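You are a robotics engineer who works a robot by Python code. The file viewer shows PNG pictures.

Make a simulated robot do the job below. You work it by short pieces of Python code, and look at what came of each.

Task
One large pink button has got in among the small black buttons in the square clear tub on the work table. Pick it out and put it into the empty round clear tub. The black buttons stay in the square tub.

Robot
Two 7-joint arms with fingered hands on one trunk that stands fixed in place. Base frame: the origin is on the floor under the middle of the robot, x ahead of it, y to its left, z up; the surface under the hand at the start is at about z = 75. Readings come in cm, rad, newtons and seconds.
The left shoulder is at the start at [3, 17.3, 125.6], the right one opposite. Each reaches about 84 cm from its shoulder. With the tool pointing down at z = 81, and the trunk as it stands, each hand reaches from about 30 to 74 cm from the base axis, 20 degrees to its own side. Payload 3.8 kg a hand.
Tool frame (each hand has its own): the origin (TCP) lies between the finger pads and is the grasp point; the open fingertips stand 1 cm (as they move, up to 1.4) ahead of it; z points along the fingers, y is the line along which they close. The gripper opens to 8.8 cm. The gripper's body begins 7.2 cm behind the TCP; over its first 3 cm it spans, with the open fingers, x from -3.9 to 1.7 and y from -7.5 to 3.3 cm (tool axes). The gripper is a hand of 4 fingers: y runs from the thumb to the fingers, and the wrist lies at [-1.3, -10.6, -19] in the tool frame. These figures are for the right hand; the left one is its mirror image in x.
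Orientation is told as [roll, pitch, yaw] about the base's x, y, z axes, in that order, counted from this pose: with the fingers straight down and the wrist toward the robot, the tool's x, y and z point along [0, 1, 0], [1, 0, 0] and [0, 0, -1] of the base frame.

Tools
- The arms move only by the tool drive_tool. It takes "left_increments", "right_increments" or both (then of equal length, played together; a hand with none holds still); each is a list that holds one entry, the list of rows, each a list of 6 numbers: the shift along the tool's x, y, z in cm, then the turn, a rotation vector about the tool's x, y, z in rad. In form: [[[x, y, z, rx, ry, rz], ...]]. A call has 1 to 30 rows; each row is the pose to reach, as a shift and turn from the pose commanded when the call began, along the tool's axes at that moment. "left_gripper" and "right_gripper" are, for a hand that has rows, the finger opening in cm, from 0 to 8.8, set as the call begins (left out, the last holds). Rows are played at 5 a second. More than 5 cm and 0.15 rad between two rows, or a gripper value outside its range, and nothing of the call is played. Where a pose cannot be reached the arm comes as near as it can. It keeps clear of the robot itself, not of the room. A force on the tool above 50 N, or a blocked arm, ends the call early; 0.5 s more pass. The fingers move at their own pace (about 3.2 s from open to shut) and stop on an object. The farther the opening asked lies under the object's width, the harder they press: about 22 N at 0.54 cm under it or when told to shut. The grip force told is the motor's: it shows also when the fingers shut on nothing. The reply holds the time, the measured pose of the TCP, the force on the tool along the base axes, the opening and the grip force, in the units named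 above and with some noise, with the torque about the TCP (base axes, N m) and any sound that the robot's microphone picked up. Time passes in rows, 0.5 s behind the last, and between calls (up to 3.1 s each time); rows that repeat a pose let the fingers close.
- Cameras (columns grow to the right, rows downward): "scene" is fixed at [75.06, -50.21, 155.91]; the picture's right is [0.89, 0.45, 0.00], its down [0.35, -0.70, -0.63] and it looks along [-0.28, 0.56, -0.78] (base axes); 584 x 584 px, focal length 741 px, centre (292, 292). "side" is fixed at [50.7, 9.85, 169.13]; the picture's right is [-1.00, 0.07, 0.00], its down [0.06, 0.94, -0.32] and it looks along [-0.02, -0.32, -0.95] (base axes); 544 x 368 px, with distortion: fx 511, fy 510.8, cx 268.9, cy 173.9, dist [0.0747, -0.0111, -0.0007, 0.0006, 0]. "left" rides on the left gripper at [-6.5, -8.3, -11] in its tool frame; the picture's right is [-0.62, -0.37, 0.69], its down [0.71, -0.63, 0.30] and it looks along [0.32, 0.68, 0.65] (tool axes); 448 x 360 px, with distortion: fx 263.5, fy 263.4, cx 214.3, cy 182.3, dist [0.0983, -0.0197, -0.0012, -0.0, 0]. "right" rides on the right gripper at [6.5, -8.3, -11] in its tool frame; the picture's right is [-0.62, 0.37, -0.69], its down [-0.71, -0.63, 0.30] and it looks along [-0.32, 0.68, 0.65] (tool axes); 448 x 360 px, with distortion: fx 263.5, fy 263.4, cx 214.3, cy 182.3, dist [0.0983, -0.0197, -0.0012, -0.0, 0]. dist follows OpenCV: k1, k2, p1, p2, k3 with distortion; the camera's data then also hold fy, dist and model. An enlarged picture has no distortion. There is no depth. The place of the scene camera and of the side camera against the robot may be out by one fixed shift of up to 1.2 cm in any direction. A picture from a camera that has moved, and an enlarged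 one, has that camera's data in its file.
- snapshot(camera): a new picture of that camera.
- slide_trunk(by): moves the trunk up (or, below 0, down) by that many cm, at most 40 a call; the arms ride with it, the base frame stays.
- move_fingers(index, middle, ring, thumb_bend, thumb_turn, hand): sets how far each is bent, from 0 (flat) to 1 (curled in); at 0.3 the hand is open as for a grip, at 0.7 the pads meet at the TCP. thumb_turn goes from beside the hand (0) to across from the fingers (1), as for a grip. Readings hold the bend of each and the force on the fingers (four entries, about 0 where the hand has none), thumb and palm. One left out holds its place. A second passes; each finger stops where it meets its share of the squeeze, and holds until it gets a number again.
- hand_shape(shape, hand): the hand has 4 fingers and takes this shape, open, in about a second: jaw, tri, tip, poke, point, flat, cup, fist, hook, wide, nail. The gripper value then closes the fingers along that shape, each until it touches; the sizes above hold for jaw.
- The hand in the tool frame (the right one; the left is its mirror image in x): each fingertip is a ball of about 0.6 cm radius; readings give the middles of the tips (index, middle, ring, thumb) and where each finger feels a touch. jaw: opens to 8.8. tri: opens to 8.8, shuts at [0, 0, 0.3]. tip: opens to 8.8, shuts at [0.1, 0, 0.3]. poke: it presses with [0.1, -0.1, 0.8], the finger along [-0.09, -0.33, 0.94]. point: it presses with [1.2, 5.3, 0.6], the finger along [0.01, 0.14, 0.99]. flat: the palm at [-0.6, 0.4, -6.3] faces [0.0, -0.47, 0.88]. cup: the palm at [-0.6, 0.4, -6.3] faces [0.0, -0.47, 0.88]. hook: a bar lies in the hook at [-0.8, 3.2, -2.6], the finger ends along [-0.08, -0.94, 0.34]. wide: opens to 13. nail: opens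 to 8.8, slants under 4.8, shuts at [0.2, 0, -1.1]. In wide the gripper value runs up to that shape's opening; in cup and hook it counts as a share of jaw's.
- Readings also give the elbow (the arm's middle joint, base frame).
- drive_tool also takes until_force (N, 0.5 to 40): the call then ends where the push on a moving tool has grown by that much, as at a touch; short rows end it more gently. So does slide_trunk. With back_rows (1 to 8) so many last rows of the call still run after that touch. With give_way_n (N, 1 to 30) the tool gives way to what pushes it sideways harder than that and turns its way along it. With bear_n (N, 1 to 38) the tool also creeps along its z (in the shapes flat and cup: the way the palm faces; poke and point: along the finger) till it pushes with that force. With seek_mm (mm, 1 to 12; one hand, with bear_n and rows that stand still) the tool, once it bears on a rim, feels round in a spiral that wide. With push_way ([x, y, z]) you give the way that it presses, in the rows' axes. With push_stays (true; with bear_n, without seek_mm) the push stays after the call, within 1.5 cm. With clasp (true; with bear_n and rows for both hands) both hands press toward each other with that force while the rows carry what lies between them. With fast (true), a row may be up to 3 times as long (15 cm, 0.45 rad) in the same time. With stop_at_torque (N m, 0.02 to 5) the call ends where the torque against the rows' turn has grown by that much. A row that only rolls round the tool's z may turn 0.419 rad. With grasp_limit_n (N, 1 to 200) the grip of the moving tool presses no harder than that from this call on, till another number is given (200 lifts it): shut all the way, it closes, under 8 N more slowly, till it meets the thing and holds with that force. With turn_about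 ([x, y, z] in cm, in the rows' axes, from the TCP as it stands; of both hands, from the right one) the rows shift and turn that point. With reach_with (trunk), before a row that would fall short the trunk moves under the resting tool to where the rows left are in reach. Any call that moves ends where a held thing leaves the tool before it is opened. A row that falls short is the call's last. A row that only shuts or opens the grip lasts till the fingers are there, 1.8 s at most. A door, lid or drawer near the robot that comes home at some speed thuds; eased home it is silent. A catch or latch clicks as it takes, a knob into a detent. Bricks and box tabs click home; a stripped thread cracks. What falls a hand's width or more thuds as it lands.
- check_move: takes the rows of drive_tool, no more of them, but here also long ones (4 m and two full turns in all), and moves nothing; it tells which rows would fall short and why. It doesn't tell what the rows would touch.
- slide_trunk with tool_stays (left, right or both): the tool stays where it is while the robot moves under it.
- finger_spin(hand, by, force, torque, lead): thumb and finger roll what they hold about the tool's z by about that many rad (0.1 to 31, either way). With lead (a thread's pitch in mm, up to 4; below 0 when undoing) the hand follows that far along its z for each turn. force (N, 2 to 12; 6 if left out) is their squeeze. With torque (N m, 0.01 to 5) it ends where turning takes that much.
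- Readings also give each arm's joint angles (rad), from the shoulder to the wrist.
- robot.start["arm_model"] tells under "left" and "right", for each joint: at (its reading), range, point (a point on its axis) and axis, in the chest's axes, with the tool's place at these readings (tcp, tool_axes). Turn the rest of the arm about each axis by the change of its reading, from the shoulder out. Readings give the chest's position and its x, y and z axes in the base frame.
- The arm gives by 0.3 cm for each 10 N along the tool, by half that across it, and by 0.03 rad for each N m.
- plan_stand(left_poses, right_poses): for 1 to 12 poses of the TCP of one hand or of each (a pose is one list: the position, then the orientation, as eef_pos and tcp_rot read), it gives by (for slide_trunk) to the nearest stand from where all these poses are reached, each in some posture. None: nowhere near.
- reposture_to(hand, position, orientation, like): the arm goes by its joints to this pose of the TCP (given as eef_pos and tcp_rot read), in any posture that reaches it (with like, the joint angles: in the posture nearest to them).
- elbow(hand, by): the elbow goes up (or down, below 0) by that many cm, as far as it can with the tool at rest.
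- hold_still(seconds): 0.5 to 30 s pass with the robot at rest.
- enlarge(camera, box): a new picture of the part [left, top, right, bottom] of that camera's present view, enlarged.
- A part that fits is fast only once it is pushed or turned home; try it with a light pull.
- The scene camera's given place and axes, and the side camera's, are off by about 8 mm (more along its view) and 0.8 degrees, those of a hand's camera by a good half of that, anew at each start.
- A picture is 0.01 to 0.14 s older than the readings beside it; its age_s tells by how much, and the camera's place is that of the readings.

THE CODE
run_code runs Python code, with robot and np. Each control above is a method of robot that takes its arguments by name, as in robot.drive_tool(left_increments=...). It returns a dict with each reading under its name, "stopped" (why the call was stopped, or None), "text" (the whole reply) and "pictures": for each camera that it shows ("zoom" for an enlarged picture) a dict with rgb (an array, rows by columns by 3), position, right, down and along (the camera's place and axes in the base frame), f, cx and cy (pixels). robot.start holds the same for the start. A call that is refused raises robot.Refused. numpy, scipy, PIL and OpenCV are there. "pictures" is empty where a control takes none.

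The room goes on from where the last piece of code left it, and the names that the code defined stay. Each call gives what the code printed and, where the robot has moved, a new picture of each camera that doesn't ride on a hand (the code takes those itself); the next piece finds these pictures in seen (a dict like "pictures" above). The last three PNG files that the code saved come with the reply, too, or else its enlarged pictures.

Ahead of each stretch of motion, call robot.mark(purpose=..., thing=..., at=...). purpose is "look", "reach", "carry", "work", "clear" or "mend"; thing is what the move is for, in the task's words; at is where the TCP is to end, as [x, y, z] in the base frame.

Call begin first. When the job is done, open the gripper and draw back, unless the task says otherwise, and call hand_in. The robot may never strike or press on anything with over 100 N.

Request:
begin()

```text
The code runs in /workdir/runs/start0.
time_s: 0.0
left_eef_pos: [50.65, 9.25, 106.25]
left_tcp_rot: [-0.001, 0.002, 0.0]
left_ft_force: [0.3, -0.6, 0.1]
left_wrist_torque: [0.0, 0.01, 0.0]
left_gripper_width: 8.76
left_finger_force: 0.1
left_shape: jaw
left_bend: [0.3, 0.3, 0.3, 0.3, 0.97]
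left_finger forces: [0.0, 0.0, 0.1, 0.1, 0.0, 0.1]
left_fingertips: [[-0.43, 4.88, 0.24], [0.87, 5.02, 0.31], [2.33, 5.13, -0.06], [-0.01, -4.94, 0.15]]
left_joint angles: [-0.688, 0.775, -0.637, 2.077, 0.243, -0.173, -0.04]
left_elbow: [23.38, 11.47, 150.09]
right_eef_pos: [47.54, -30.42, 103.86]
right_tcp_rot: [0.0, 0.0, 0.0]
right_ft_force: [0.8, 0.3, -0.3]
right_wrist_torque: [0.0, -0.01, -0.06]
right_gripper_width: 8.77
right_finger_force: 0.0
right_shape: jaw
right_bend: [0.3, 0.3, 0.3, 0.3, 0.97]
right_finger forces: [0.0, 0.0, 0.1, 0.0, 0.0, 0.0]
right_fingertips: [[0.52, 4.9, 0.12], [-0.89, 5.0, 0.32], [-2.33, 5.06, 0.02], [0.02, -5.01, 0.11]]
right_joint angles: [0.049, 0.553, -0.422, 2.105, -0.642, -0.258, 0.236]
right_elbow: [22.58, -28.39, 148.9]
trunk travel left (down, up): [-26.3, 32.7]
chest position: [0.03, -0.01, 125.51]
chest axes: [[1.0, 0.0, -0.0003], [0.0, 1.0, 0.0001], [0.0003, -0.0001, 1.0]]
at 0 s; pictures: scene, side
```

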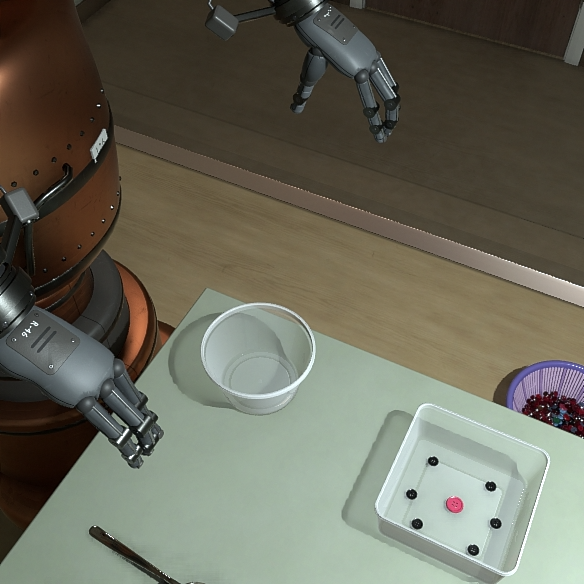

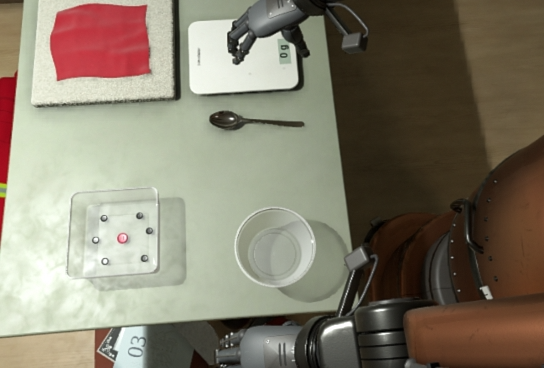

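```python
from PIL import Image
import cv2
print(robot.start.keys())
for k,p in robot.start['pictures'].items():
    print(k,{a:b for a,b in p.items() if a!='rgb'})
def save(p,name): Image.fromarray(np.asarray(p['rgb']).astype(np.uint8)).save(name)
z1=robot.enlarge(camera='scene',box=[365,390,559,584])['pictures']['zoom']
z2=robot.enlarge(camera='side',box=[55,175,175,295])['pictures']['zoom']
for p in (z1,z2): print({a:b for a,b in p.items() if a!='rgb'},np.shape(p['rgb']))
save(z1,'z1.png');save(z2,'z2.png')
print(robot.start['arm_model'])
```

```text
dict_keys(['stopped', 'text', 'time_s', 'left_eef_pos', 'left_tcp_rot', 'left_ft_force', 'left_wrist_torque', 'left_gripper_width', 'left_finger_force', 'left_shape', 'left_bend', 'left_finger forces', 'left_fingertips', 'left_joint angles', 'left_elbow', 'right_eef_pos', 'right_tcp_rot', 'right_ft_force', 'right_wrist_torque', 'right_gripper_width', 'right_finger_force', 'right_shape', 'right_bend', 'right_finger forces', 'right_fingertips', 'right_joint angles', 'right_elbow', 'trunk travel left (down, up)', 'chest position', 'chest axes', 'pictures', 'arm_model'])
scene {'position': array([ 75.06, -50.21, 155.91]), 'right': array([0.8929, 0.4503, 0.    ]), 'down': array([ 0.3507, -0.6953, -0.6274]), 'along': array([-0.2825,  0.5602, -0.7787]), 'f': 741.2, 'cx': 292.0, 'cy': 292.0, 'age_s': 0.04}
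right {'position': array([ 39.07, -23.75, 114.8 ]), 'right': array([ 0.3677, -0.6196,  0.6934]), 'down': array([-0.6295, -0.7147, -0.3048]), 'along': array([ 0.6844, -0.3245, -0.653 ]), 'f': 263.5, 'cx': 214.3, 'cy': 182.3, 'fy': 263.4, 'dist': array([ 0.0983, -0.0197, -0.0012, -0.    ,  0.    ]), 'model': 'radial', 'age_s': 0.04}
left {'position': array([ 42.27,   2.67, 117.29]), 'right': array([-0.3693, -0.6205, -0.6918]), 'down': array([-0.6297,  0.7146, -0.3047]), 'along': array([ 0.6833,  0.3232, -0.6547]), 'f': 263.5, 'cx': 214.3, 'cy': 182.3, 'fy': 263.4, 'dist': array([ 0.0983, -0.0197, -0.0012, -0.    ,  0.    ]), 'model': 'radial', 'age_s': 0.017}
side {'position': array([ 50.7 ,   9.85, 169.13]), 'right': array([-0.9977,  0.0675,  0.    ]), 'down': array([ 0.0639,  0.9441, -0.3233]), 'along': array([-0.0218, -0.3226, -0.9463]), 'f': 511.0, 'cx': 268.9, 'cy': 173.9, 'fy': 510.8, 'dist': array([ 0.0747, -0.0111, -0.0007,  0.0006,  0.    ]), 'model': 'radial', 'age_s': 0.046}
{'position': array([ 75.06, -50.21, 155.91]), 'right': array([0.8929, 0.4503, 0.    ]), 'down': array([ 0.3507, -0.6953, -0.6274]), 'along': array([-0.2825,  0.5602, -0.7787]), 'f': 2231.2, 'cx': -219.8, 'cy': -295.0, 'age_s': 0.04} (584, 584, 3)
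{'position': array([ 50.7 ,   9.85, 169.13]), 'right': array([-0.9977,  0.0675,  0.    ]), 'down': array([ 0.0639,  0.9441, -0.3233]), 'along': array([-0.0218, -0.3226, -0.9463]), 'f': 1588.7, 'cx': 745.7, 'cy': -3.5, 'age_s': 0.046} (371, 544, 3)
{'left': {'at': [-0.68749, 0.77475, -0.63705, 2.07764, 0.24173, -0.17261, -0.04032], 'range': [[-2.25147, 2.25147], [-1.46608, 2.05949], [-2.56563, 2.56563], [0.03491, 2.56563], [-2.86234, 2.86234], [-2.00713, 2.00713], [-3.00197, 3.00197]], 'point': [[2.97, 11.93, -14.83], [2.96, 17.35, 0.03], [8.19, 15.69, 7.99], [23.3, 11.44, 24.59], [30.74, 10.67, 17.71], [39.96, 10.52, -0.3], [44.18, 10.52, -5.89]], 'axis': [[-0.0003, 0.343, 0.9394], [0.6347, 0.7259, -0.2649], [-0.5403, 0.1719, -0.8237], [0.1816, 0.9797, 0.0853], [-0.456, 0.007, 0.89], [-0.0322, 0.9992, -0.0244], [-0.602, 0.0001, 0.7985]], 'slides': [False, False, False, False, False, False, False], 'tcp': [50.56, 9.26, -19.28], 'tool_axes': [[0.0, 1.0, -0.0001], [1.0, 0.0, 0.0003], [0.0003, -0.0001, -1.0]]}, 'right': {'at': [0.04904, 0.55257, -0.42237, 2.10487, -0.6428, -0.25866, 0.23527], 'range': [[-2.25147, 2.25147], [-1.46608, 2.05949], [-2.56563, 2.56563], [0.03491, 2.56563], [-2.86234, 2.86234], [-2.00713, 2.00713], [-3.00197, 3.00197]], 'point': [[2.97, -11.91, -14.83], [2.96, -17.33, 0.03], [8.03, -20.39, 7.68], [22.54, -28.43, 23.39], [29.16, -30.43, 15.94], [36.92, -31.64, -2.71], [41.14, -31.64, -8.3]], 'axis': [[0.0003, 0.3428, -0.9394], [0.049, 0.9383, 0.3424], [0.5241, -0.316, 0.7909], [0.3933, 0.9135, 0.1044], [0.3835, -0.0598, -0.9216], [-0.1862, 0.9724, -0.1406], [0.6022, -0.0001, -0.7984]], 'slides': [False, False, False, False, False, False, False], 'tcp': [47.52, -30.38, -21.69], 'tool_axes': [[0.0, 1.0, -0.0002], [1.0, 0.0, 0.0005], [0.0005, -0.0002,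 -1.0]]}}
at 0 s; pictures: z1.png, z2.png
```

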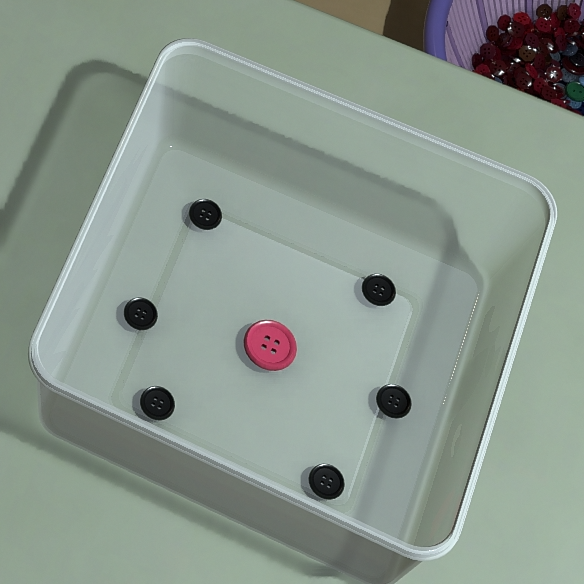

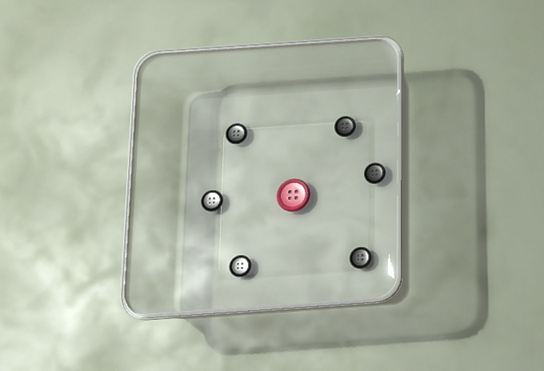

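```python
def ray(p,u,v):
    if 'dist' in p and p['dist'] is not None:
        K=np.array([[p['f'],0,p['cx']],[0,p.get('fy',p['f']),p['cy']],[0,0,1]])
        x,y=cv2.undistortPoints(np.array([[[u,v]]],float),K,np.array(p['dist'],float))[0,0]
    else: x,y=(u-p['cx'])/p['f'],(v-p['cy'])/p['f']
    d=np.array(p['along'])+x*np.array(p['right'])+y*np.array(p['down'])
    return np.array(p['position'],float),d/np.linalg.norm(d)
def tri(*rs):
    A=np.zeros((3,3));b=np.zeros(3)
    for o,d in rs:
        M=np.eye(3)-np.outer(d,d);A+=M;b+=M@o
    X=np.linalg.solve(A,b)
    return X.round(2),[round(float(np.linalg.norm(np.cross(X-o,d))),2) for o,d in rs]
def onz(p,u,v,z):
    o,d=ray(p,u,v);return (o+d*(z-o[2])/d[2])
def proj(p,X):
    d=np.array(X,float)-p['position'];c=np.array([d@p['right'],d@p['down'],d@p['along']])
    if 'dist' in p and p['dist'] is not None:
        K=np.array([[p['f'],0,p['cx']],[0,p.get('fy',p['f']),p['cy']],[0,0,1]])
        return cv2.projectPoints(c.reshape(1,1,3),np.zeros(3),np.zeros(3),K,np.array(p['dist'],float))[0].ravel()
    return np.array([p['cx']+p['f']*c[0]/c[2],p['cy']+p['f']*c[1]/c[2]])
pairs={'pink':((270.5,344.5),(293,195)),'b1':((205.5,213.5),(360.5,258)),'b2':((379,289),(240,266)),'b3':((394,400.5),(211.5,200.5)),'b4':((326.5,481),(236,133)),'b5':((157,403),(345,126.5)),'b6':((141,313),(374.5,173))}
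for k,(a,b) in pairs.items(): print(k,tri(ray(z1,*a),ray(z2,*b)),onz(z1,*a,75.5).round(2),onz(z2,*b,75.5).round(2))
rim={'c1':((172,45),(396,296)),'c2':((550,195),(128,312)),'c3':((443,553),(139,58)),'c4':((34,372),(398,43))}
for k,(a,b) in rim.items(): print(k,tri(ray(z1,*a),ray(z2,*b)))
z3=robot.enlarge(camera='scene',box=[185,285,330,430])['pictures']['zoom']
z4=robot.enlarge(camera='side',box=[220,195,330,305])['pictures']['zoom']
save(z3,'z3.png');save(z4,'z4.png')
l0=robot.snapshot(camera='left')['pictures']['left'];r0=robot.snapshot(camera='right')['pictures']['right']
Image.fromarray(np.hstack([l0['rgb'],r0['rgb']]).astype(np.uint8)).save('hands.png')
```

```text
pink (array([ 76.34, -11.48,  75.26]), [0.09, 0.09]) [ 76.25 -11.63  75.5 ] [ 76.37 -11.39  75.5 ]
b1 (array([72.3 , -7.44, 75.13]), [0.09, 0.09]) [72.24 -7.67 75.5 ] [72.3  -7.35 75.5 ]
b2 (array([79.35, -7.44, 75.2 ]), [0.11, 0.11]) [79.23 -7.65 75.5 ] [79.38 -7.35 75.5 ]
b3 (array([ 81.17, -11.47,  75.27]), [0.12, 0.12]) [ 81.04 -11.64  75.5 ] [ 81.21 -11.39  75.5 ]
b4 (array([ 79.85, -15.52,  75.33]), [0.1, 0.1]) [ 79.75 -15.64  75.5 ] [ 79.9  -15.44  75.5 ]
b5 (array([ 73.32, -15.51,  75.2 ]), [0.08, 0.08]) [ 73.25 -15.68  75.5 ] [ 73.33 -15.4   75.5 ]
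b6 (array([ 71.51, -12.5 ,  75.22]), [0.07, 0.07]) [ 71.46 -12.65  75.5 ] [ 71.52 -12.41  75.5 ]
c1 (array([68.99, -4.22, 80.62]), [0.16, 0.16])
c2 (array([83.55, -4.23, 81.15]), [0.13, 0.13])
c3 (array([ 83.66, -18.7 ,  81.44]), [0.11, 0.11])
c4 (array([ 69.1 , -18.8 ,  80.68]), [0.04, 0.04])
at 0 s; pictures: z3.png, z4.png, hands.png
```

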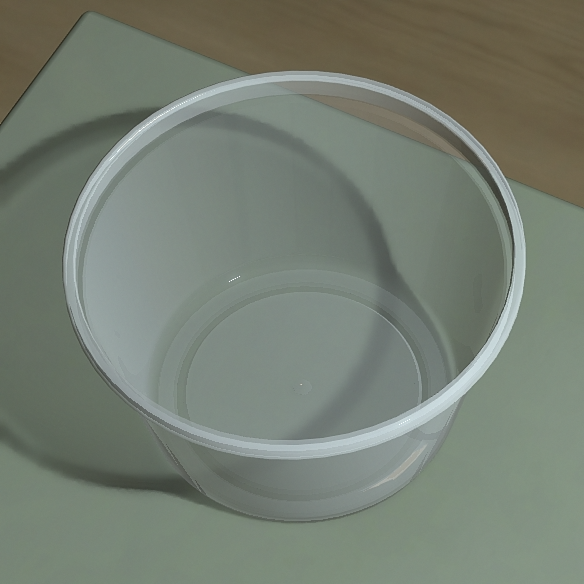

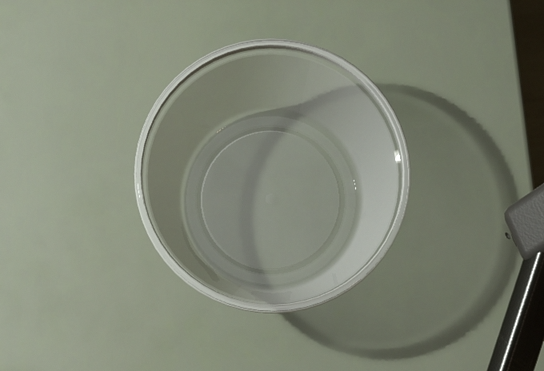

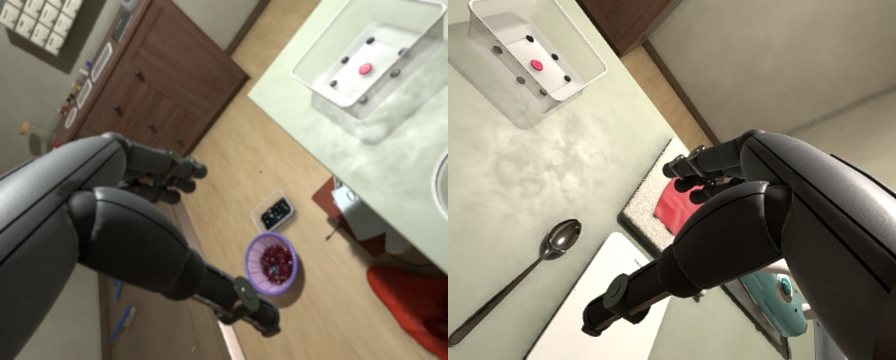

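```python
zl=robot.enlarge(camera='left',box=[285,0,448,131])['pictures']['zoom']
zr=robot.enlarge(camera='right',box=[10,0,173,131])['pictures']['zoom']
Image.fromarray(np.hstack([zl['rgb'],zr['rgb']]).astype(np.uint8)).save('hands.png')
def pink(p,near=None,rad=40):
    im=np.asarray(p['rgb']).astype(int)
    m=((im[...,0]-im[...,1]>45)&(im[...,0]>130)&(im[...,2]>im[...,1]-2)).astype(np.uint8)
    cs,_=cv2.findContours(m,cv2.RETR_EXTERNAL,cv2.CHAIN_APPROX_NONE)
    if near is not None: cs=[c for c in cs if np.linalg.norm(c.reshape(-1,2).mean(0)-near)<rad]
    c=max(cs,key=cv2.contourArea)
    return cv2.fitEllipse(c)
rs=[]
for p in (z1,z2,zl,zr):
    e=pink(p,proj(p,[76.3,-11.5,75.3]));r=ray(p,*e[0]);rs.append(r)
    X=onz(p,*e[0],75.4)
    print(e,X.round(2),'diam',max(e[1])/p['f']*((X-p['position'])@p['along']))
print(tri(*rs),tri(*rs[2:]))
print('round bottom',tri(ray(z3,304,386),ray(z4,270,200)))
from scipy.optimize import least_squares
p3=[(64,268),(295,71),(525,255),(295,457),(125,140),(462,125),(470,389),(130,404)]
p4=[(135,178),(271,39),(409,175),(275,312)]
def res(q):
    return [np.linalg.norm(onz(p,u,v,q[2])[:2]-q[:2])-q[3] for p,L in((z3,p3),(z4,p4)) for u,v in L]
s=least_squares(res,[49,-9,83,6]);print(s.x,s.fun.round(2))
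for yaw in (0,0.3,0.6,0.785,-0.3):
    print(yaw,robot.plan_stand(right_poses=[[76.3,-11.5,76.3,0,0,yaw],[76.3,-11.5,88,0,0,yaw],[49,-8,90,0,0,yaw],[49,-8,78,0,0,yaw]])['text'])
```

```text
((271.3595275878906, 344.7171325683594), (44.748939514160156, 51.81352615356445), 127.65161895751953) [ 76.29 -11.58  75.4 ] diam 1.950402101479132
((291.6742858886719, 194.07571411132812), (28.871755599975586, 32.425086975097656), 48.478485107421875) [ 76.47 -11.48  75.4 ] diam 1.9392456376671057
((227.15586853027344, 184.71983337402344), (21.943668365478516, 37.22569274902344), 56.20927429199219) [ 76.5  -11.78  75.4 ] diam 2.292867463891525
((213.56033325195312, 174.0134735107422), (19.792842864990234, 34.6697883605957), 128.0260009765625) [ 76.03 -11.21  75.4 ] diam 2.1729039296555563
(array([ 76.28, -11.49,  75.47]), [0.11, 0.17, 0.26, 0.38]) (array([ 75.6 , -11.44,  76.17]), [0.21, 0.21])
round bottom (array([48.56, -6.64, 74.62]), [0.01, 0.01])
[48.57886472 -6.72100621 82.09595887  6.94585418] [-0.05  0.05 -0.07  0.01 -0.07  0.05  0.05  0.   -0.06  0.04  0.04 -0.  ]
0 by: None
0.3 by: None
0.6 by: None
0.785 by: None
-0.3 by: None
at 0 s; pictures: scene, side, hands.png
```

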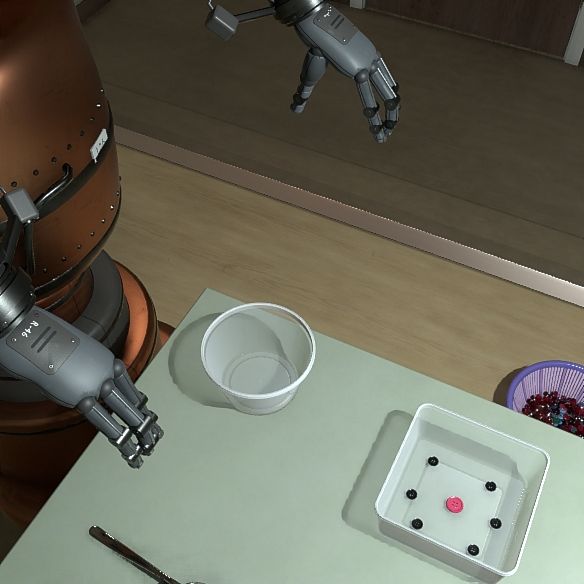

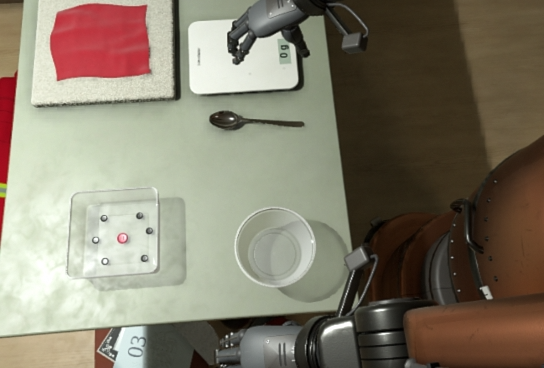

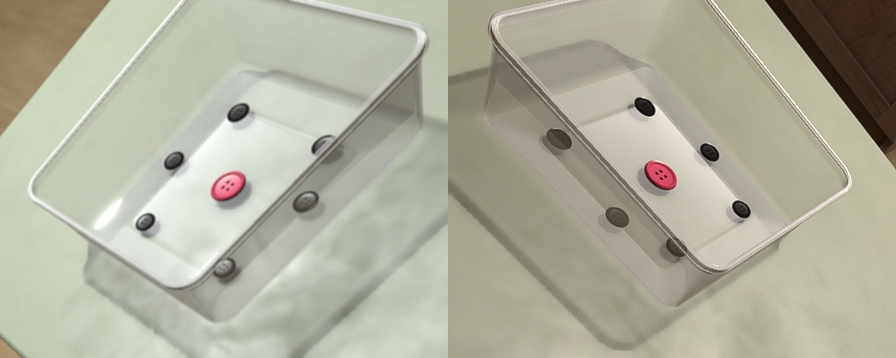

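```python
from scipy.spatial.transform import Rotation as Rot
R0=np.array([[0,1,0],[1,0,0],[0,0,-1]],float).T
def Rof(rpy): return Rot.from_euler('xyz',rpy).as_matrix()@R0
def row(p0,Ra,p1,Rb): return [float(v) for v in np.r_[Ra.T@(np.array(p1,float)-p0),Rot.from_matrix(Ra.T@Rb).as_rotvec()]]
for P in ([76.3,-11.5,76.3,0,0,0],[76.3,-11.5,76.3,0,0,0.1],[76.3,-11.5,88,0,0,0],[49,-8,90,0,0,0],[49,-8,78,0,0,0],[76.3,-11.5,75.3,0,-0.1,0],[76.3,-11.5,75.3,0,-0.2,0]):
    print(P,robot.plan_stand(right_poses=[P])['text'],'| left',robot.plan_stand(left_poses=[P])['text'])
p0=np.array(robot.start['right_eef_pos']);Ra=Rof(robot.start['right_tcp_rot'])
print(robot.check_move(right_increments=[[row(p0,Ra,[76.3,-11.5,90],R0),row(p0,Ra,[76.3,-11.5,82],R0),row(p0,Ra,[76.3,-11.5,75],R0)]])['text'])
```

```text
[76.3, -11.5, 76.3, 0, 0, 0] by: None | left by: None
[76.3, -11.5, 76.3, 0, 0, 0.1] by: None | left by: None
[76.3, -11.5, 88, 0, 0, 0] by: None | left by: None
[49, -8, 90, 0, 0, 0] by: 0.0 | left by: 0.0
[49, -8, 78, 0, 0, 0] by: 0.0 | left by: -10.0
[76.3, -11.5, 75.3, 0, -0.1, 0] by: None | left by: None
[76.3, -11.5, 75.3, 0, -0.2, 0] by: None | left by: None
right hand would fall short: row 1, 2, 3 (row 1: the arm is stretched; short by 3.0 cm and 0.0 rad; no clear posture reaches the last pose from here; with reach_with the robot looks for a place from which the rows are in reach)
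right fingertips at the last pose, as now bent (base frame): [[81.2, -11.0, 74.8], [81.3, -12.4, 74.7], [81.3, -13.8, 75.0], [71.3, -11.5, 74.9]]
at 0 s; pictures: scene, side
```

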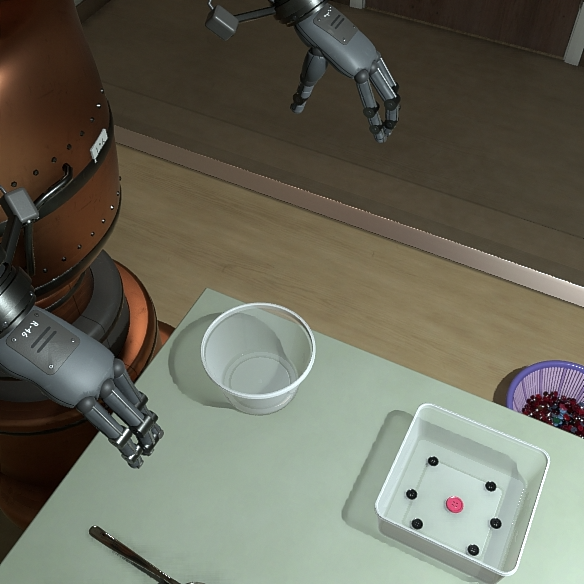

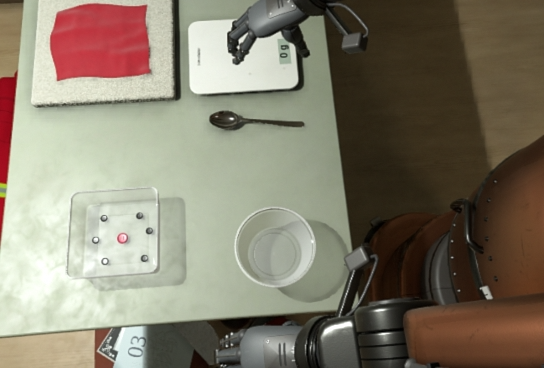

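```python
for pitch in (-0.1,-0.15,-0.2,-0.25,-0.3,-0.4,-0.5,-0.6):
    print(pitch,[robot.plan_stand(right_poses=[[76.3,-11.5,z,0,pitch,0]])['text'] for z in (75,80,85,90)])
for x in (70,71,72,73,74,75):
    print(x,[robot.plan_stand(right_poses=[[x,-11.5,z,0,0,0]])['text'] for z in (75,80,85,90)])
AM=robot.start['arm_model']
def fk(h,q):
    m=AM[h];R=np.eye(3);t=np.zeros(3);pts=[]
    for i in range(7):
        p=np.array(m['point'][i]);a=np.array(m['axis'][i]);a=a/np.linalg.norm(a)
        pts.append(R@p+t)
        Ri=Rot.from_rotvec(a*(q[i]-m['at'][i])).as_matrix()
        t=t+R@(p-Ri@p);R=R@Ri
    return R@np.array(m['tcp'])+t,R@np.array(m['tool_axes']).T,np.array(pts)
for e in (0.035,0.1,0.2,0.3,0.4,0.5,0.6,0.7,0.8,1.0):
    q=np.array(AM['right']['at']);q[3]=e
    _,_,pts=fk('right',q);print(e,np.linalg.norm(pts[5]-pts[1]).round(2))
```

```text
-0.1 ['by: None', 'by: None', 'by: None', 'by: None']
-0.15 ['by: None', 'by: None', 'by: None', 'by: None']
-0.2 ['by: None', 'by: None', 'by: None', 'by: None']
-0.25 ['by: None', 'by: None', 'by: -20.0', 'by: -20.0']
-0.3 ['by: None', 'by: -20.0', 'by: -20.0', 'by: -20.0']
-0.4 ['by: -20.0', 'by: -20.0', 'by: -20.0', 'by: -20.0']
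-0.5 ['by: -20.0', 'by: -20.0', 'by: -20.0', 'by: -20.0']
-0.6 ['by: -20.0', 'by: -20.0', 'by: -20.0', 'by: -20.0']
70 ['by: -20.0', 'by: -20.0', 'by: -20.0', 'by: -10.0']
71 ['by: -20.0', 'by: -20.0', 'by: -20.0', 'by: -10.0']
72 ['by: None', 'by: -20.0', 'by: -20.0', 'by: -10.0']
73 ['by: None', 'by: None', 'by: None', 'by: None']
74 ['by: None', 'by: None', 'by: None', 'by: None']
75 ['by: None', 'by: None', 'by: None', 'by: None']
0.035 62.12
0.1 62.28
0.2 62.4
0.3 62.37
0.4 62.18
0.5 61.84
0.6 61.34
0.7 60.69
0.8 59.88
1.0 57.83
at 0 s; pictures: scene, side
```

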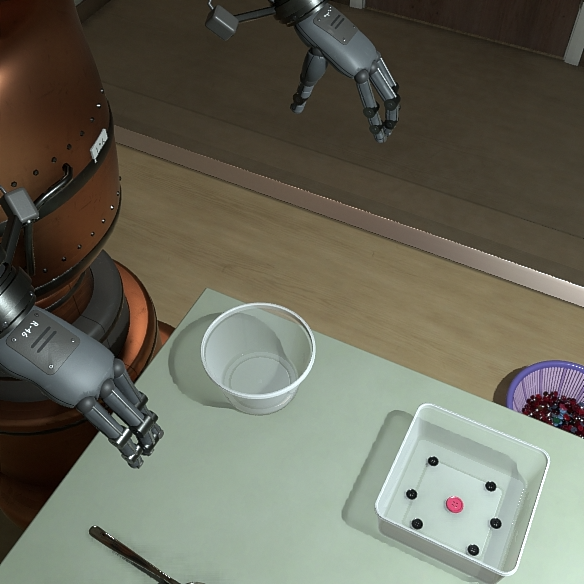

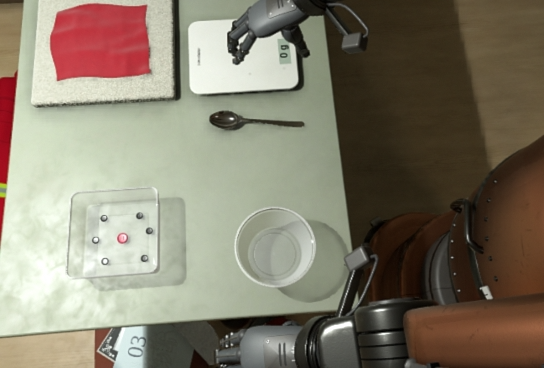

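```python
sh=np.array([2.99,-17.34,125.54]);W=np.array([-1.26,-10.6,-19.0])
for z in (106,100,92):
  for x in (72,73,74,74.5,75,75.5,76,77):
    P=np.array([x,-11.5,z]);d=np.linalg.norm(P+R0@W-sh)
    rows=[row(p0,Ra,p0+(P-p0)*s,R0) for s in np.linspace(0.1,1,10)]
    print(x,z,round(d,2),robot.check_move(right_increments=[rows])['text'].split('\n')[0][:230])
za=robot.enlarge(camera='scene',box=[425,475,485,535])['pictures']['zoom']
zb=robot.enlarge(camera='right',box=[55,38,125,94])['pictures']['zoom']
save(za,'za.png');save(zb,'zb.png')
```

```text
72 106 58.59 every row is in reach
73 106 59.59 every row is in reach
74 106 60.59 every row is in reach
74.5 106 61.08 every row is in reach
75 106 61.58 every row is in reach
75.5 106 62.08 every row is in reach
76 106 62.58 every row is in reach
77 106 63.58 right hand would fall short: row 10 (row 10: the arm is stretched; short by 1.3 cm and 0.0 rad; no clear posture reaches the last pose from here; it does with the tool turned by [0.367, -0.367, 0.0] rad about the base axes; with r
72 100 58.95 every row is in reach
73 100 59.94 every row is in reach
74 100 60.94 every row is in reach
74.5 100 61.43 every row is in reach
75 100 61.93 every row is in reach
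75.5 100 62.42 every row is in reach
76 100 62.92 right hand would fall short: row 10 (row 10: the arm is stretched; short by 0.6 cm and 0.0 rad; no clear posture reaches the last pose from here; it does with the tool turned by [0.0, -0.524, 0.0] rad about the base axes; with rea
77 100 63.91 right hand would fall short: row 10 (row 10: the arm is stretched; short by 1.7 cm and 0.0 rad; no clear posture reaches the last pose from here; it does with the tool turned by [0.0, -0.524, 0.0] rad about the base axes; with rea
72 92 60.37 every row is in reach
73 92 61.33 every row is in reach
74 92 62.3 every row is in reach
74.5 92 62.79 right hand would fall short: row 10 (row 10: the arm is stretched; short by 0.4 cm and 0.0 rad; the last pose is in reach with the trunk moved by -5.0 cm; with reach_with the robot looks for a place from which the rows are in reac
75 92 63.27 right hand would fall short: row 10 (row 10: the arm is stretched; short by 1.1 cm and 0.0 rad; the last pose is in reach with the trunk moved by -5.0 cm; with reach_with the robot looks for a place from which the rows are in reac
75.5 92 63.76 right hand would fall short: row 10 (row 10: the arm is stretched; short by 1.6 cm and 0.0 rad; the last pose is in reach with the trunk moved by -10.0 cm; with reach_with the robot looks for a place from which the rows are in rea
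76 92 64.24 right hand would fall short: row 10 (row 10: the arm is stretched; short by 2.1 cm and 0.0 rad; the last pose is in reach with the trunk moved by -15.0 cm; with reach_with the robot looks for a place from which the rows are in rea
77 92 65.22 right hand would fall short: row 10 (row 10: the arm is stretched; short by 3.2 cm and 0.0 rad; no clear posture reaches the last pose from here; with reach_with the robot looks for a place from which the rows are in reach)
at 0 s; pictures: scene, side, za.png, zb.png
```

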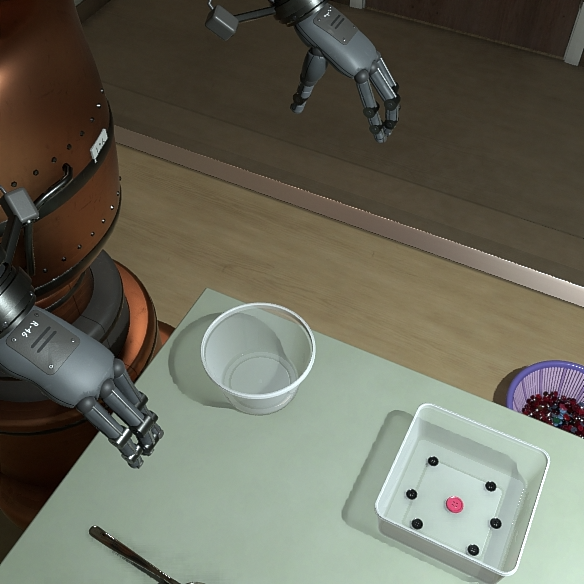

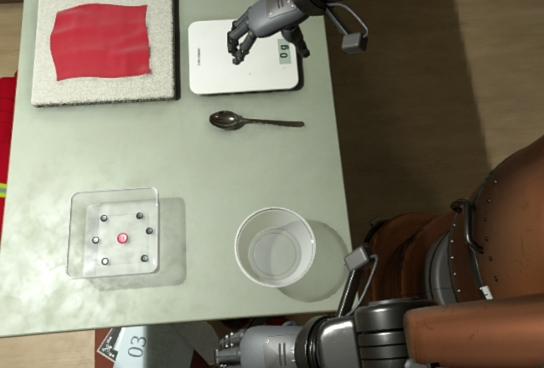

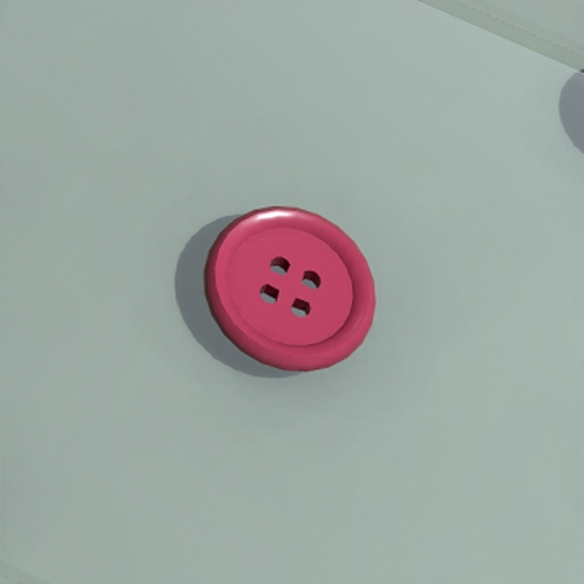

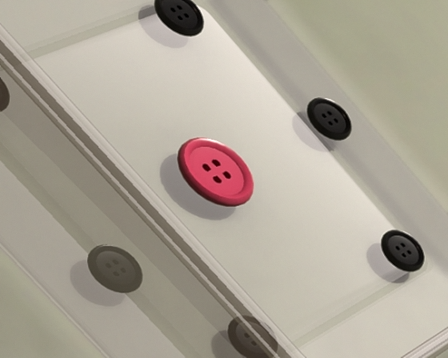

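```python
robot.mark(purpose='reach',thing='large pink button',at=[76.3,-11.5,75.2])
r=robot.hand_shape(shape='nail',hand='right')
def show(r,left=False):
    print('stopped:',r['stopped'])
    print('\n'.join(l for l in r['text'].split('\n') if left or not l.startswith('left_')))
show(r)
h=robot.snapshot(camera='right')['pictures']['right'];save(h,'h.png')
za=robot.enlarge(camera='scene',box=[0,300,200,500])['pictures']['zoom'];save(za,'za.png')
zb=robot.enlarge(camera='side',box=[210,0,330,81])['pictures']['zoom'];save(zb,'zb.png')
```

```text
stopped: None
time_s: 0.9
right_eef_pos: [47.54, -30.42, 103.87]
right_tcp_rot: [0.0, 0.0, 0.0]
right_ft_force: [0.4, 0.1, 0.5]
right_wrist_torque: [-0.03, 0.0, -0.05]
right_gripper_width: 8.78
right_finger_force: 0.1
right_shape: nail
right_bend: [0.31, 0.9, 0.93, 0.33, 0.97]
right_finger forces: [0.1, 0.0, 0.0, 0.0, 0.0, 0.1]
right_fingertips: [[0.03, 4.9, 0.16], [-0.8, -0.25, -3.56], [-2.08, -0.66, -4.4], [0.02, -5.01, 0.11]]
right_joint angles: [0.049, 0.553, -0.422, 2.105, -0.642, -0.258, 0.236]
right_elbow: [22.58, -28.39, 148.9]
trunk travel left (down, up): [-26.3, 32.7]
chest position: [0.02, -0.01, 125.51]
chest axes: [[1.0, 0.0, -0.0003], [0.0, 1.0, 0.0001], [0.0003, -0.0001, 1.0]]
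at 1 s; pictures: scene, side, h.png, za.png, zb.png
```

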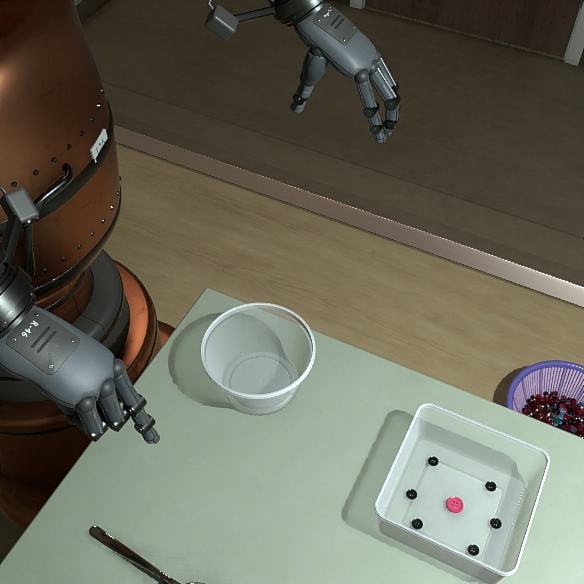

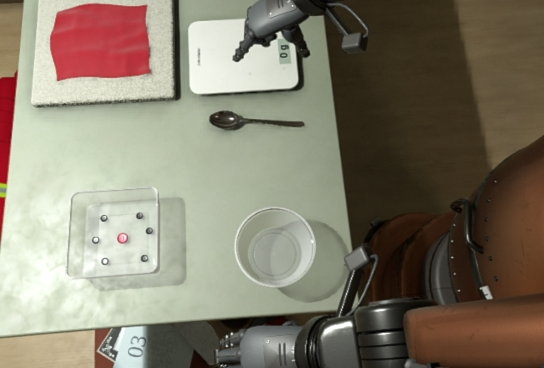

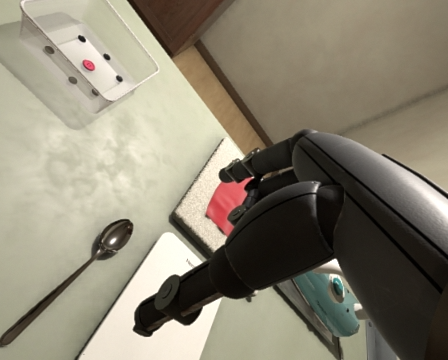

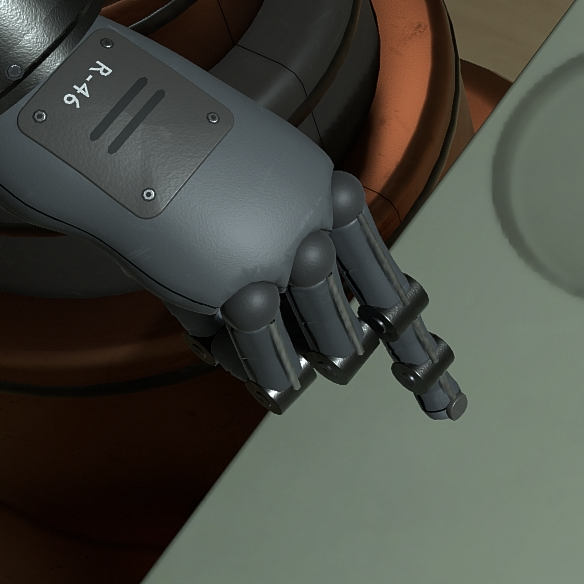

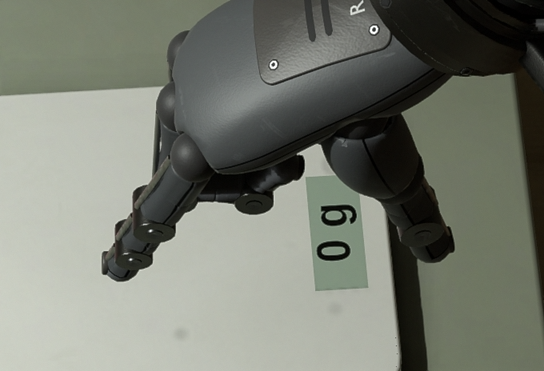

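```python
m=AM['right'];W=np.array(m['tool_axes'])@(np.array(m['point'][5])-np.array(m['tcp']));print(W)
shl=sh-np.array([0,0,26.0])
B=np.array([76.3,-11.5,75.1]);PIN=np.array([0.2,0,-0.5])
def Rlean(a,b,yaw):
    return Rot.from_euler('xyz',[b,-a,yaw]).as_matrix()@R0
def best(a,b,B=B):
    ys=np.linspace(-1.2,1.2,241)
    d=[np.linalg.norm(B+Rlean(a,b,y)@(W-PIN)-shl) for y in ys]
    i=int(np.argmin(d));return round(float(ys[i]),2),round(float(d[i]),2)
for a in (0,0.03,0.05,0.07,0.1):
    print(a,[(b,best(a,b)) for b in (0,0.1,0.15,0.2,0.25,0.3,0.35)])
zb=robot.enlarge(camera='right',box=[115,270,215,350])['pictures']['zoom'];save(zb,'zb.png')
za=robot.enlarge(camera='scene',box=[125,405,175,455])['pictures']['zoom'];save(za,'za.png')
```

```text
[ -1.263796 -10.59051  -18.985048]
0 [(0, (-0.06, 63.13)), (0.1, (-0.22, 62.76)), (0.15, (-0.3, 62.47)), (0.2, (-0.37, 62.14)), (0.25, (-0.44, 61.76)), (0.3, (-0.5, 61.35)), (0.35, (-0.55, 60.91))]
0.03 [(0, (-0.05, 62.62)), (0.1, (-0.21, 62.27)), (0.15, (-0.28, 62.01)), (0.2, (-0.35, 61.7)), (0.25, (-0.42, 61.34)), (0.3, (-0.47, 60.96)), (0.35, (-0.53, 60.55))]
0.05 [(0, (-0.05, 62.29)), (0.1, (-0.2, 61.96)), (0.15, (-0.27, 61.71)), (0.2, (-0.34, 61.41)), (0.25, (-0.4, 61.07)), (0.3, (-0.46, 60.7)), (0.35, (-0.51, 60.31))]
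0.07 [(0, (-0.04, 61.96)), (0.1, (-0.19, 61.65)), (0.15, (-0.26, 61.41)), (0.2, (-0.33, 61.12)), (0.25, (-0.39, 60.8)), (0.3, (-0.45, 60.45)), (0.35, (-0.5, 60.08))]
0.1 [(0, (-0.04, 61.48)), (0.1, (-0.18, 61.19)), (0.15, (-0.25, 60.97)), (0.2, (-0.31, 60.71)), (0.25, (-0.37, 60.41)), (0.3, (-0.43, 60.08)), (0.35, (-0.48, 59.73))]
at 1 s; pictures: zb.png, za.png
```

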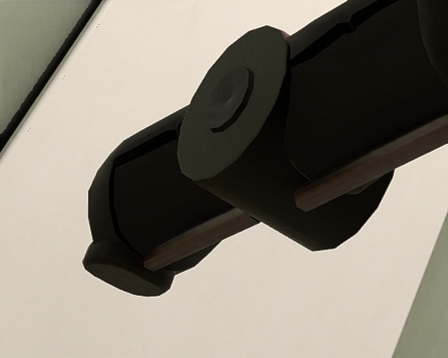

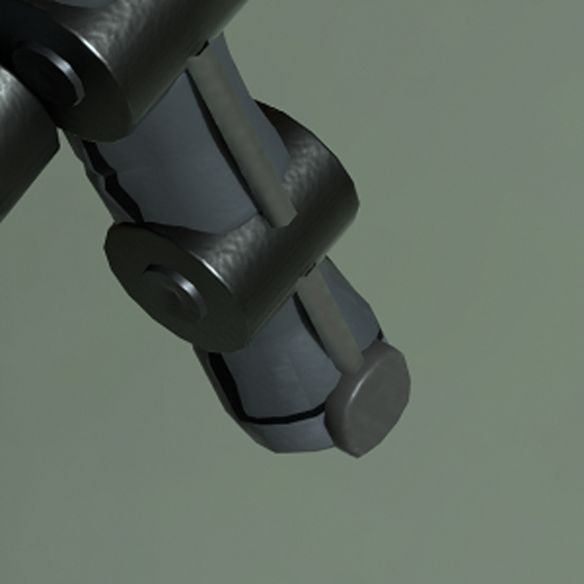

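```python
cmd={'p':np.array(r['right_eef_pos'],float),'R':Rof(r['right_tcp_rot'])}
def rows_to(P,Rb,n):
    p,Ra=cmd['p'],cmd['R'];full=np.array(row(p,Ra,P,Rb))
    t=np.arange(1,n+1)/n;s=t*t*(3-2*t)
    return [[float(v) for v in full*k] for k in s]
def go(P,Rb,n,**kw):
    rows=rows_to(P,Rb,n)
    r=robot.drive_tool(right_increments=[rows],**kw)
    if r['stopped'] is None: cmd['p']=np.array(P,float);cmd['R']=Rb
    else: cmd['p']=np.array(r['right_eef_pos'],float);cmd['R']=Rof(r['right_tcp_rot'])
    return r
Rg=Rlean(0.05,0.16,-0.28)
Ph=B-Rg@PIN+np.array([0,0,5+26.0]);print(Ph)
c=robot.check_move(right_increments=[rows_to(Ph,Rg,13)])['text'];print(c)
if c.startswith('every row'):
    r=go(Ph,Rg,13,right_gripper=3.1);show(r)
    h1=robot.snapshot(camera='right')['pictures']['right'];save(h1,'h.png')
```

```text
[ 76.2926892  -11.62045712 105.57517943]
every row is in reach
right fingertips at the last pose, as now bent (base frame): [[81.0, -12.9, 105.6], [75.5, -12.8, 108.9], [74.8, -14.0, 109.6], [71.5, -10.2, 105.2]]
stopped: None
time_s: 4.1
right_eef_pos: [76.28, -11.71, 105.4]
right_tcp_rot: [0.159, -0.05, -0.28]
right_ft_force: [0.1, -0.1, 0.1]
right_wrist_torque: [0.01, -0.03, 0.04]
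right_gripper_width: 3.03
right_finger_force: 0.1
right_shape: nail
right_bend: [0.66, 0.93, 0.95, 0.47, 1.0]
right_finger forces: [0.0, 0.1, 0.0, 0.0, 0.0, 0.0]
right_fingertips: [[0.09, 2.12, -1.03], [-0.69, -0.32, -4.01], [-2.12, -0.56, -4.71], [0.17, -2.15, -1.11]]
right_joint angles: [-0.168, 1.356, -0.37, 0.611, -0.195, 0.522, 0.546]
right_elbow: [34.97, -14.95, 130.14]
right joints allow a turn about the tool's z of: [0.175, -0.524]
trunk travel left (down, up): [-26.3, 32.7]
chest position: [0.04, -0.0, 125.51]
chest axes: [[1.0, 0.0, -0.0004], [0.0, 1.0, 0.0], [0.0004, 0.0, 1.0]]
at 4 s; pictures: scene, side, h.png
```

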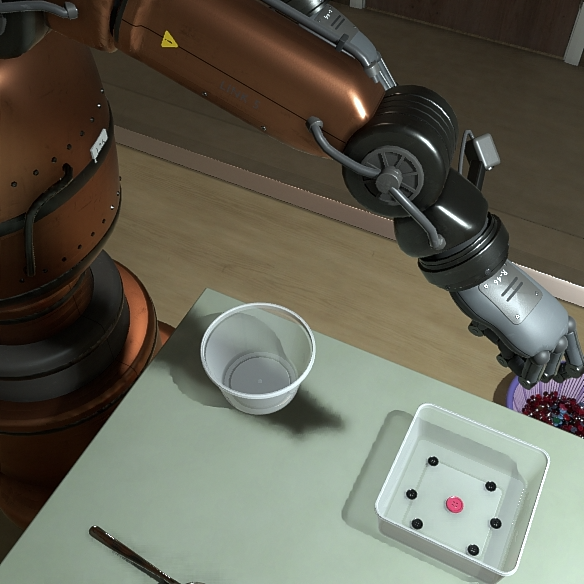

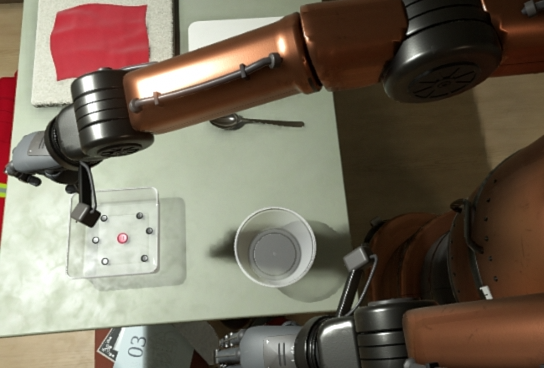

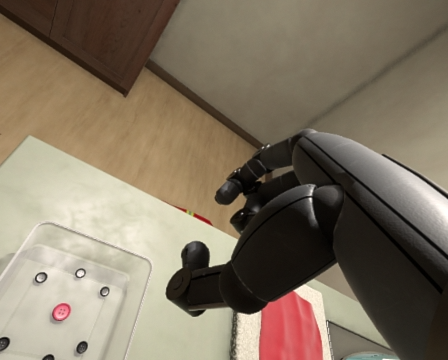

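```python
zh1=robot.enlarge(camera='right',box=[0,260,124,360])['pictures']['zoom'];save(zh1,'zh1.png')
e=pink(zh1,proj(zh1,[76.3,-11.5,75.3]),60);print(e);rh1=ray(zh1,*e[0])
print(onz(zh1,*e[0],75.4),tri(rh1,rs[3]),tri(rh1,*rs))
X=onz(zh1,*e[0],75.4)
if np.linalg.norm(X[:2]-B[:2])<1.2:
    r=robot.slide_trunk(by=-26.0,tool_stays='left');show(r,True)
    h2=robot.snapshot(camera='right')['pictures']['right'];save(h2,'h.png')
```

```text
((219.3887176513672, 184.6814727783203), (54.2487678527832, 63.593048095703125), 51.35165023803711)
[ 75.90048715 -11.15440282  75.4       ] (array([ 75.92, -11.19,  75.48]), [0.06, 0.06]) (array([ 76.19, -11.42,  75.49]), [0.4, 0.21, 0.26, 0.34, 0.27])
stopped: None
time_s: 8.4
left_eef_pos: [50.55, 9.26, 106.41]
left_tcp_rot: [-0.001, 0.002, 0.0]
left_ft_force: [0.4, -0.7, 0.3]
left_wrist_torque: [0.02, -0.04, 0.01]
left_gripper_width: 8.76
left_finger_force: 0.0
left_shape: jaw
left_bend: [0.3, 0.3, 0.3, 0.3, 0.97]
left_finger forces: [0.0, 0.0, 0.0, 0.0, 0.0, 0.0]
left_fingertips: [[-0.43, 4.88, 0.24], [0.87, 5.02, 0.31], [2.33, 5.13, -0.06], [-0.01, -4.94, 0.15]]
left_joint angles: [-1.323, 0.532, -1.285, 1.735, 0.143, 0.628, 0.038]
left_elbow: [10.73, 12.05, 130.64]
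right_eef_pos: [76.37, -11.51, 79.57]
right_tcp_rot: [0.158, -0.053, -0.277]
right_ft_force: [0.0, 0.4, -0.5]
right_wrist_torque: [0.02, -0.03, 0.02]
right_gripper_width: 3.03
right_finger_force: 0.1
right_shape: nail
right_bend: [0.66, 0.93, 0.95, 0.47, 1.0]
right_finger forces: [0.0, 0.1, 0.0, 0.1, 0.0, 0.1]
right_fingertips: [[0.09, 2.12, -1.03], [-0.69, -0.32, -4.01], [-2.12, -0.56, -4.71], [0.17, -2.15, -1.11]]
right_joint angles: [-0.162, 1.354, -0.351, 0.609, -0.223, 0.524, 0.557]
right_elbow: [34.91, -14.59, 104.42]
trunk travel left (down, up): [-0.3, 58.7]
chest position: [0.11, -0.0, 99.54]
chest axes: [[1.0, 0.0, -0.0004], [0.0, 1.0, -0.0001], [0.0004, 0.0001, 1.0]]
at 8 s; pictures: scene, side, zh1.png, h.png
```

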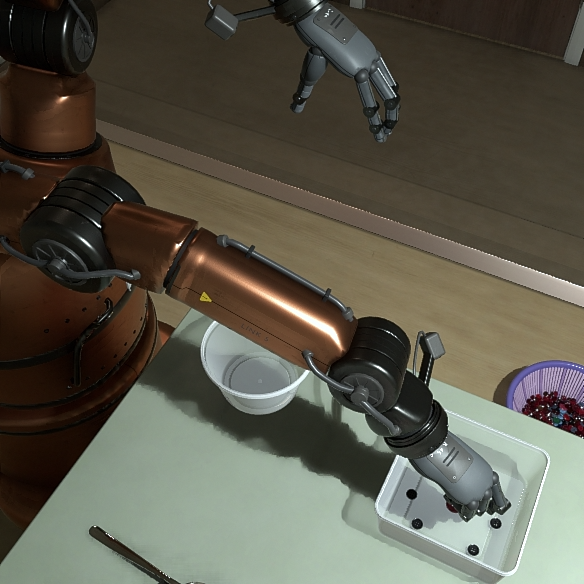

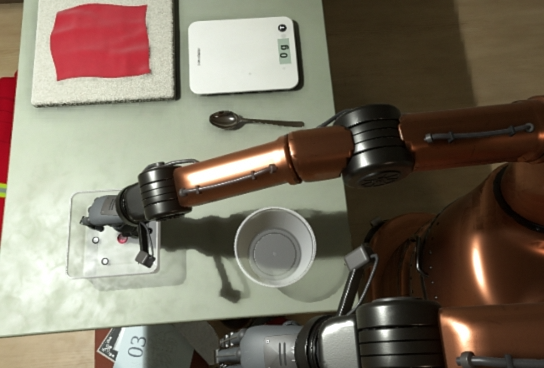

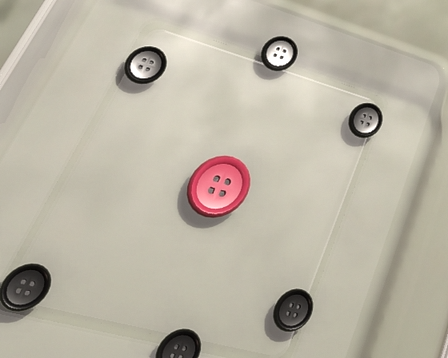

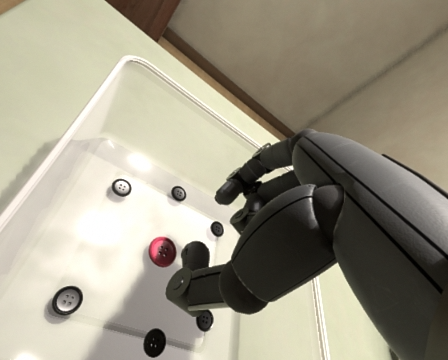

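```python
zh2=robot.enlarge(camera='right',box=[110,160,270,288])['pictures']['zoom']
e=pink(zh2,proj(zh2,[76.1,-11.3,75.4]),60);print(e);rh2=ray(zh2,*e[0])
print(onz(zh2,*e[0],75.4),tri(rh1,rh2),tri(rh1,rh2,rs[3]),tri(rh1,rh2,*rs))
def tips(r):
    p=np.array(r['right_eef_pos']);R=Rof(r['right_tcp_rot']);return [p+R@np.array(t) for t in r['right_fingertips']]
def over(p,r,name,k=2):
    im=cv2.resize(np.asarray(p['rgb']).astype(np.uint8),None,fx=k,fy=k,interpolation=cv2.INTER_CUBIC)
    im=(255*(im/255.)**0.7).astype(np.uint8)
    for i in (0,3):
        T=tips(r)[i];u=proj(p,T)*k;rad=0.6*p['f']/((T-p['position'])@p['along'])*k
        cv2.circle(im,(int(u[0]),int(u[1])),int(rad),(0,255,0),1)
    Image.fromarray(im).save(name)
over(zh2,r,'zh2.png');print(tips(r))
zs=robot.enlarge(camera='side',box=[65,195,165,263])['pictures']['zoom'];over(zs,r,'zs.png')
zh2w=robot.enlarge(camera='right',box=[30,165,270,358])['pictures']['zoom'];over(zh2w,r,'zh2w.png')
r2=r
```

```text
((128.95237731933594, 240.24356079101562), (30.735050201416016, 69.8578872680664), 27.368732452392578)
[ 76.35646754 -10.59539957  75.4       ] (array([ 76.1 , -10.85,  75.49]), [0.36, 0.36]) (array([ 76.26, -11.01,  75.09]), [0.36, 0.39, 0.12]) (array([ 76.31, -11.29,  75.25]), [0.39, 0.63, 0.2, 0.29, 0.53, 0.18])
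[array([ 78.33375639, -12.14439885,  80.71219041]), array([ 75.50748447, -12.62914075,  83.39912405]), array([ 74.83688474, -14.02114209,  83.85203491]), array([ 74.24579106, -10.91310516,  80.57744873])]
at 8 s; pictures: zh2.png, zs.png, zh2w.png
```

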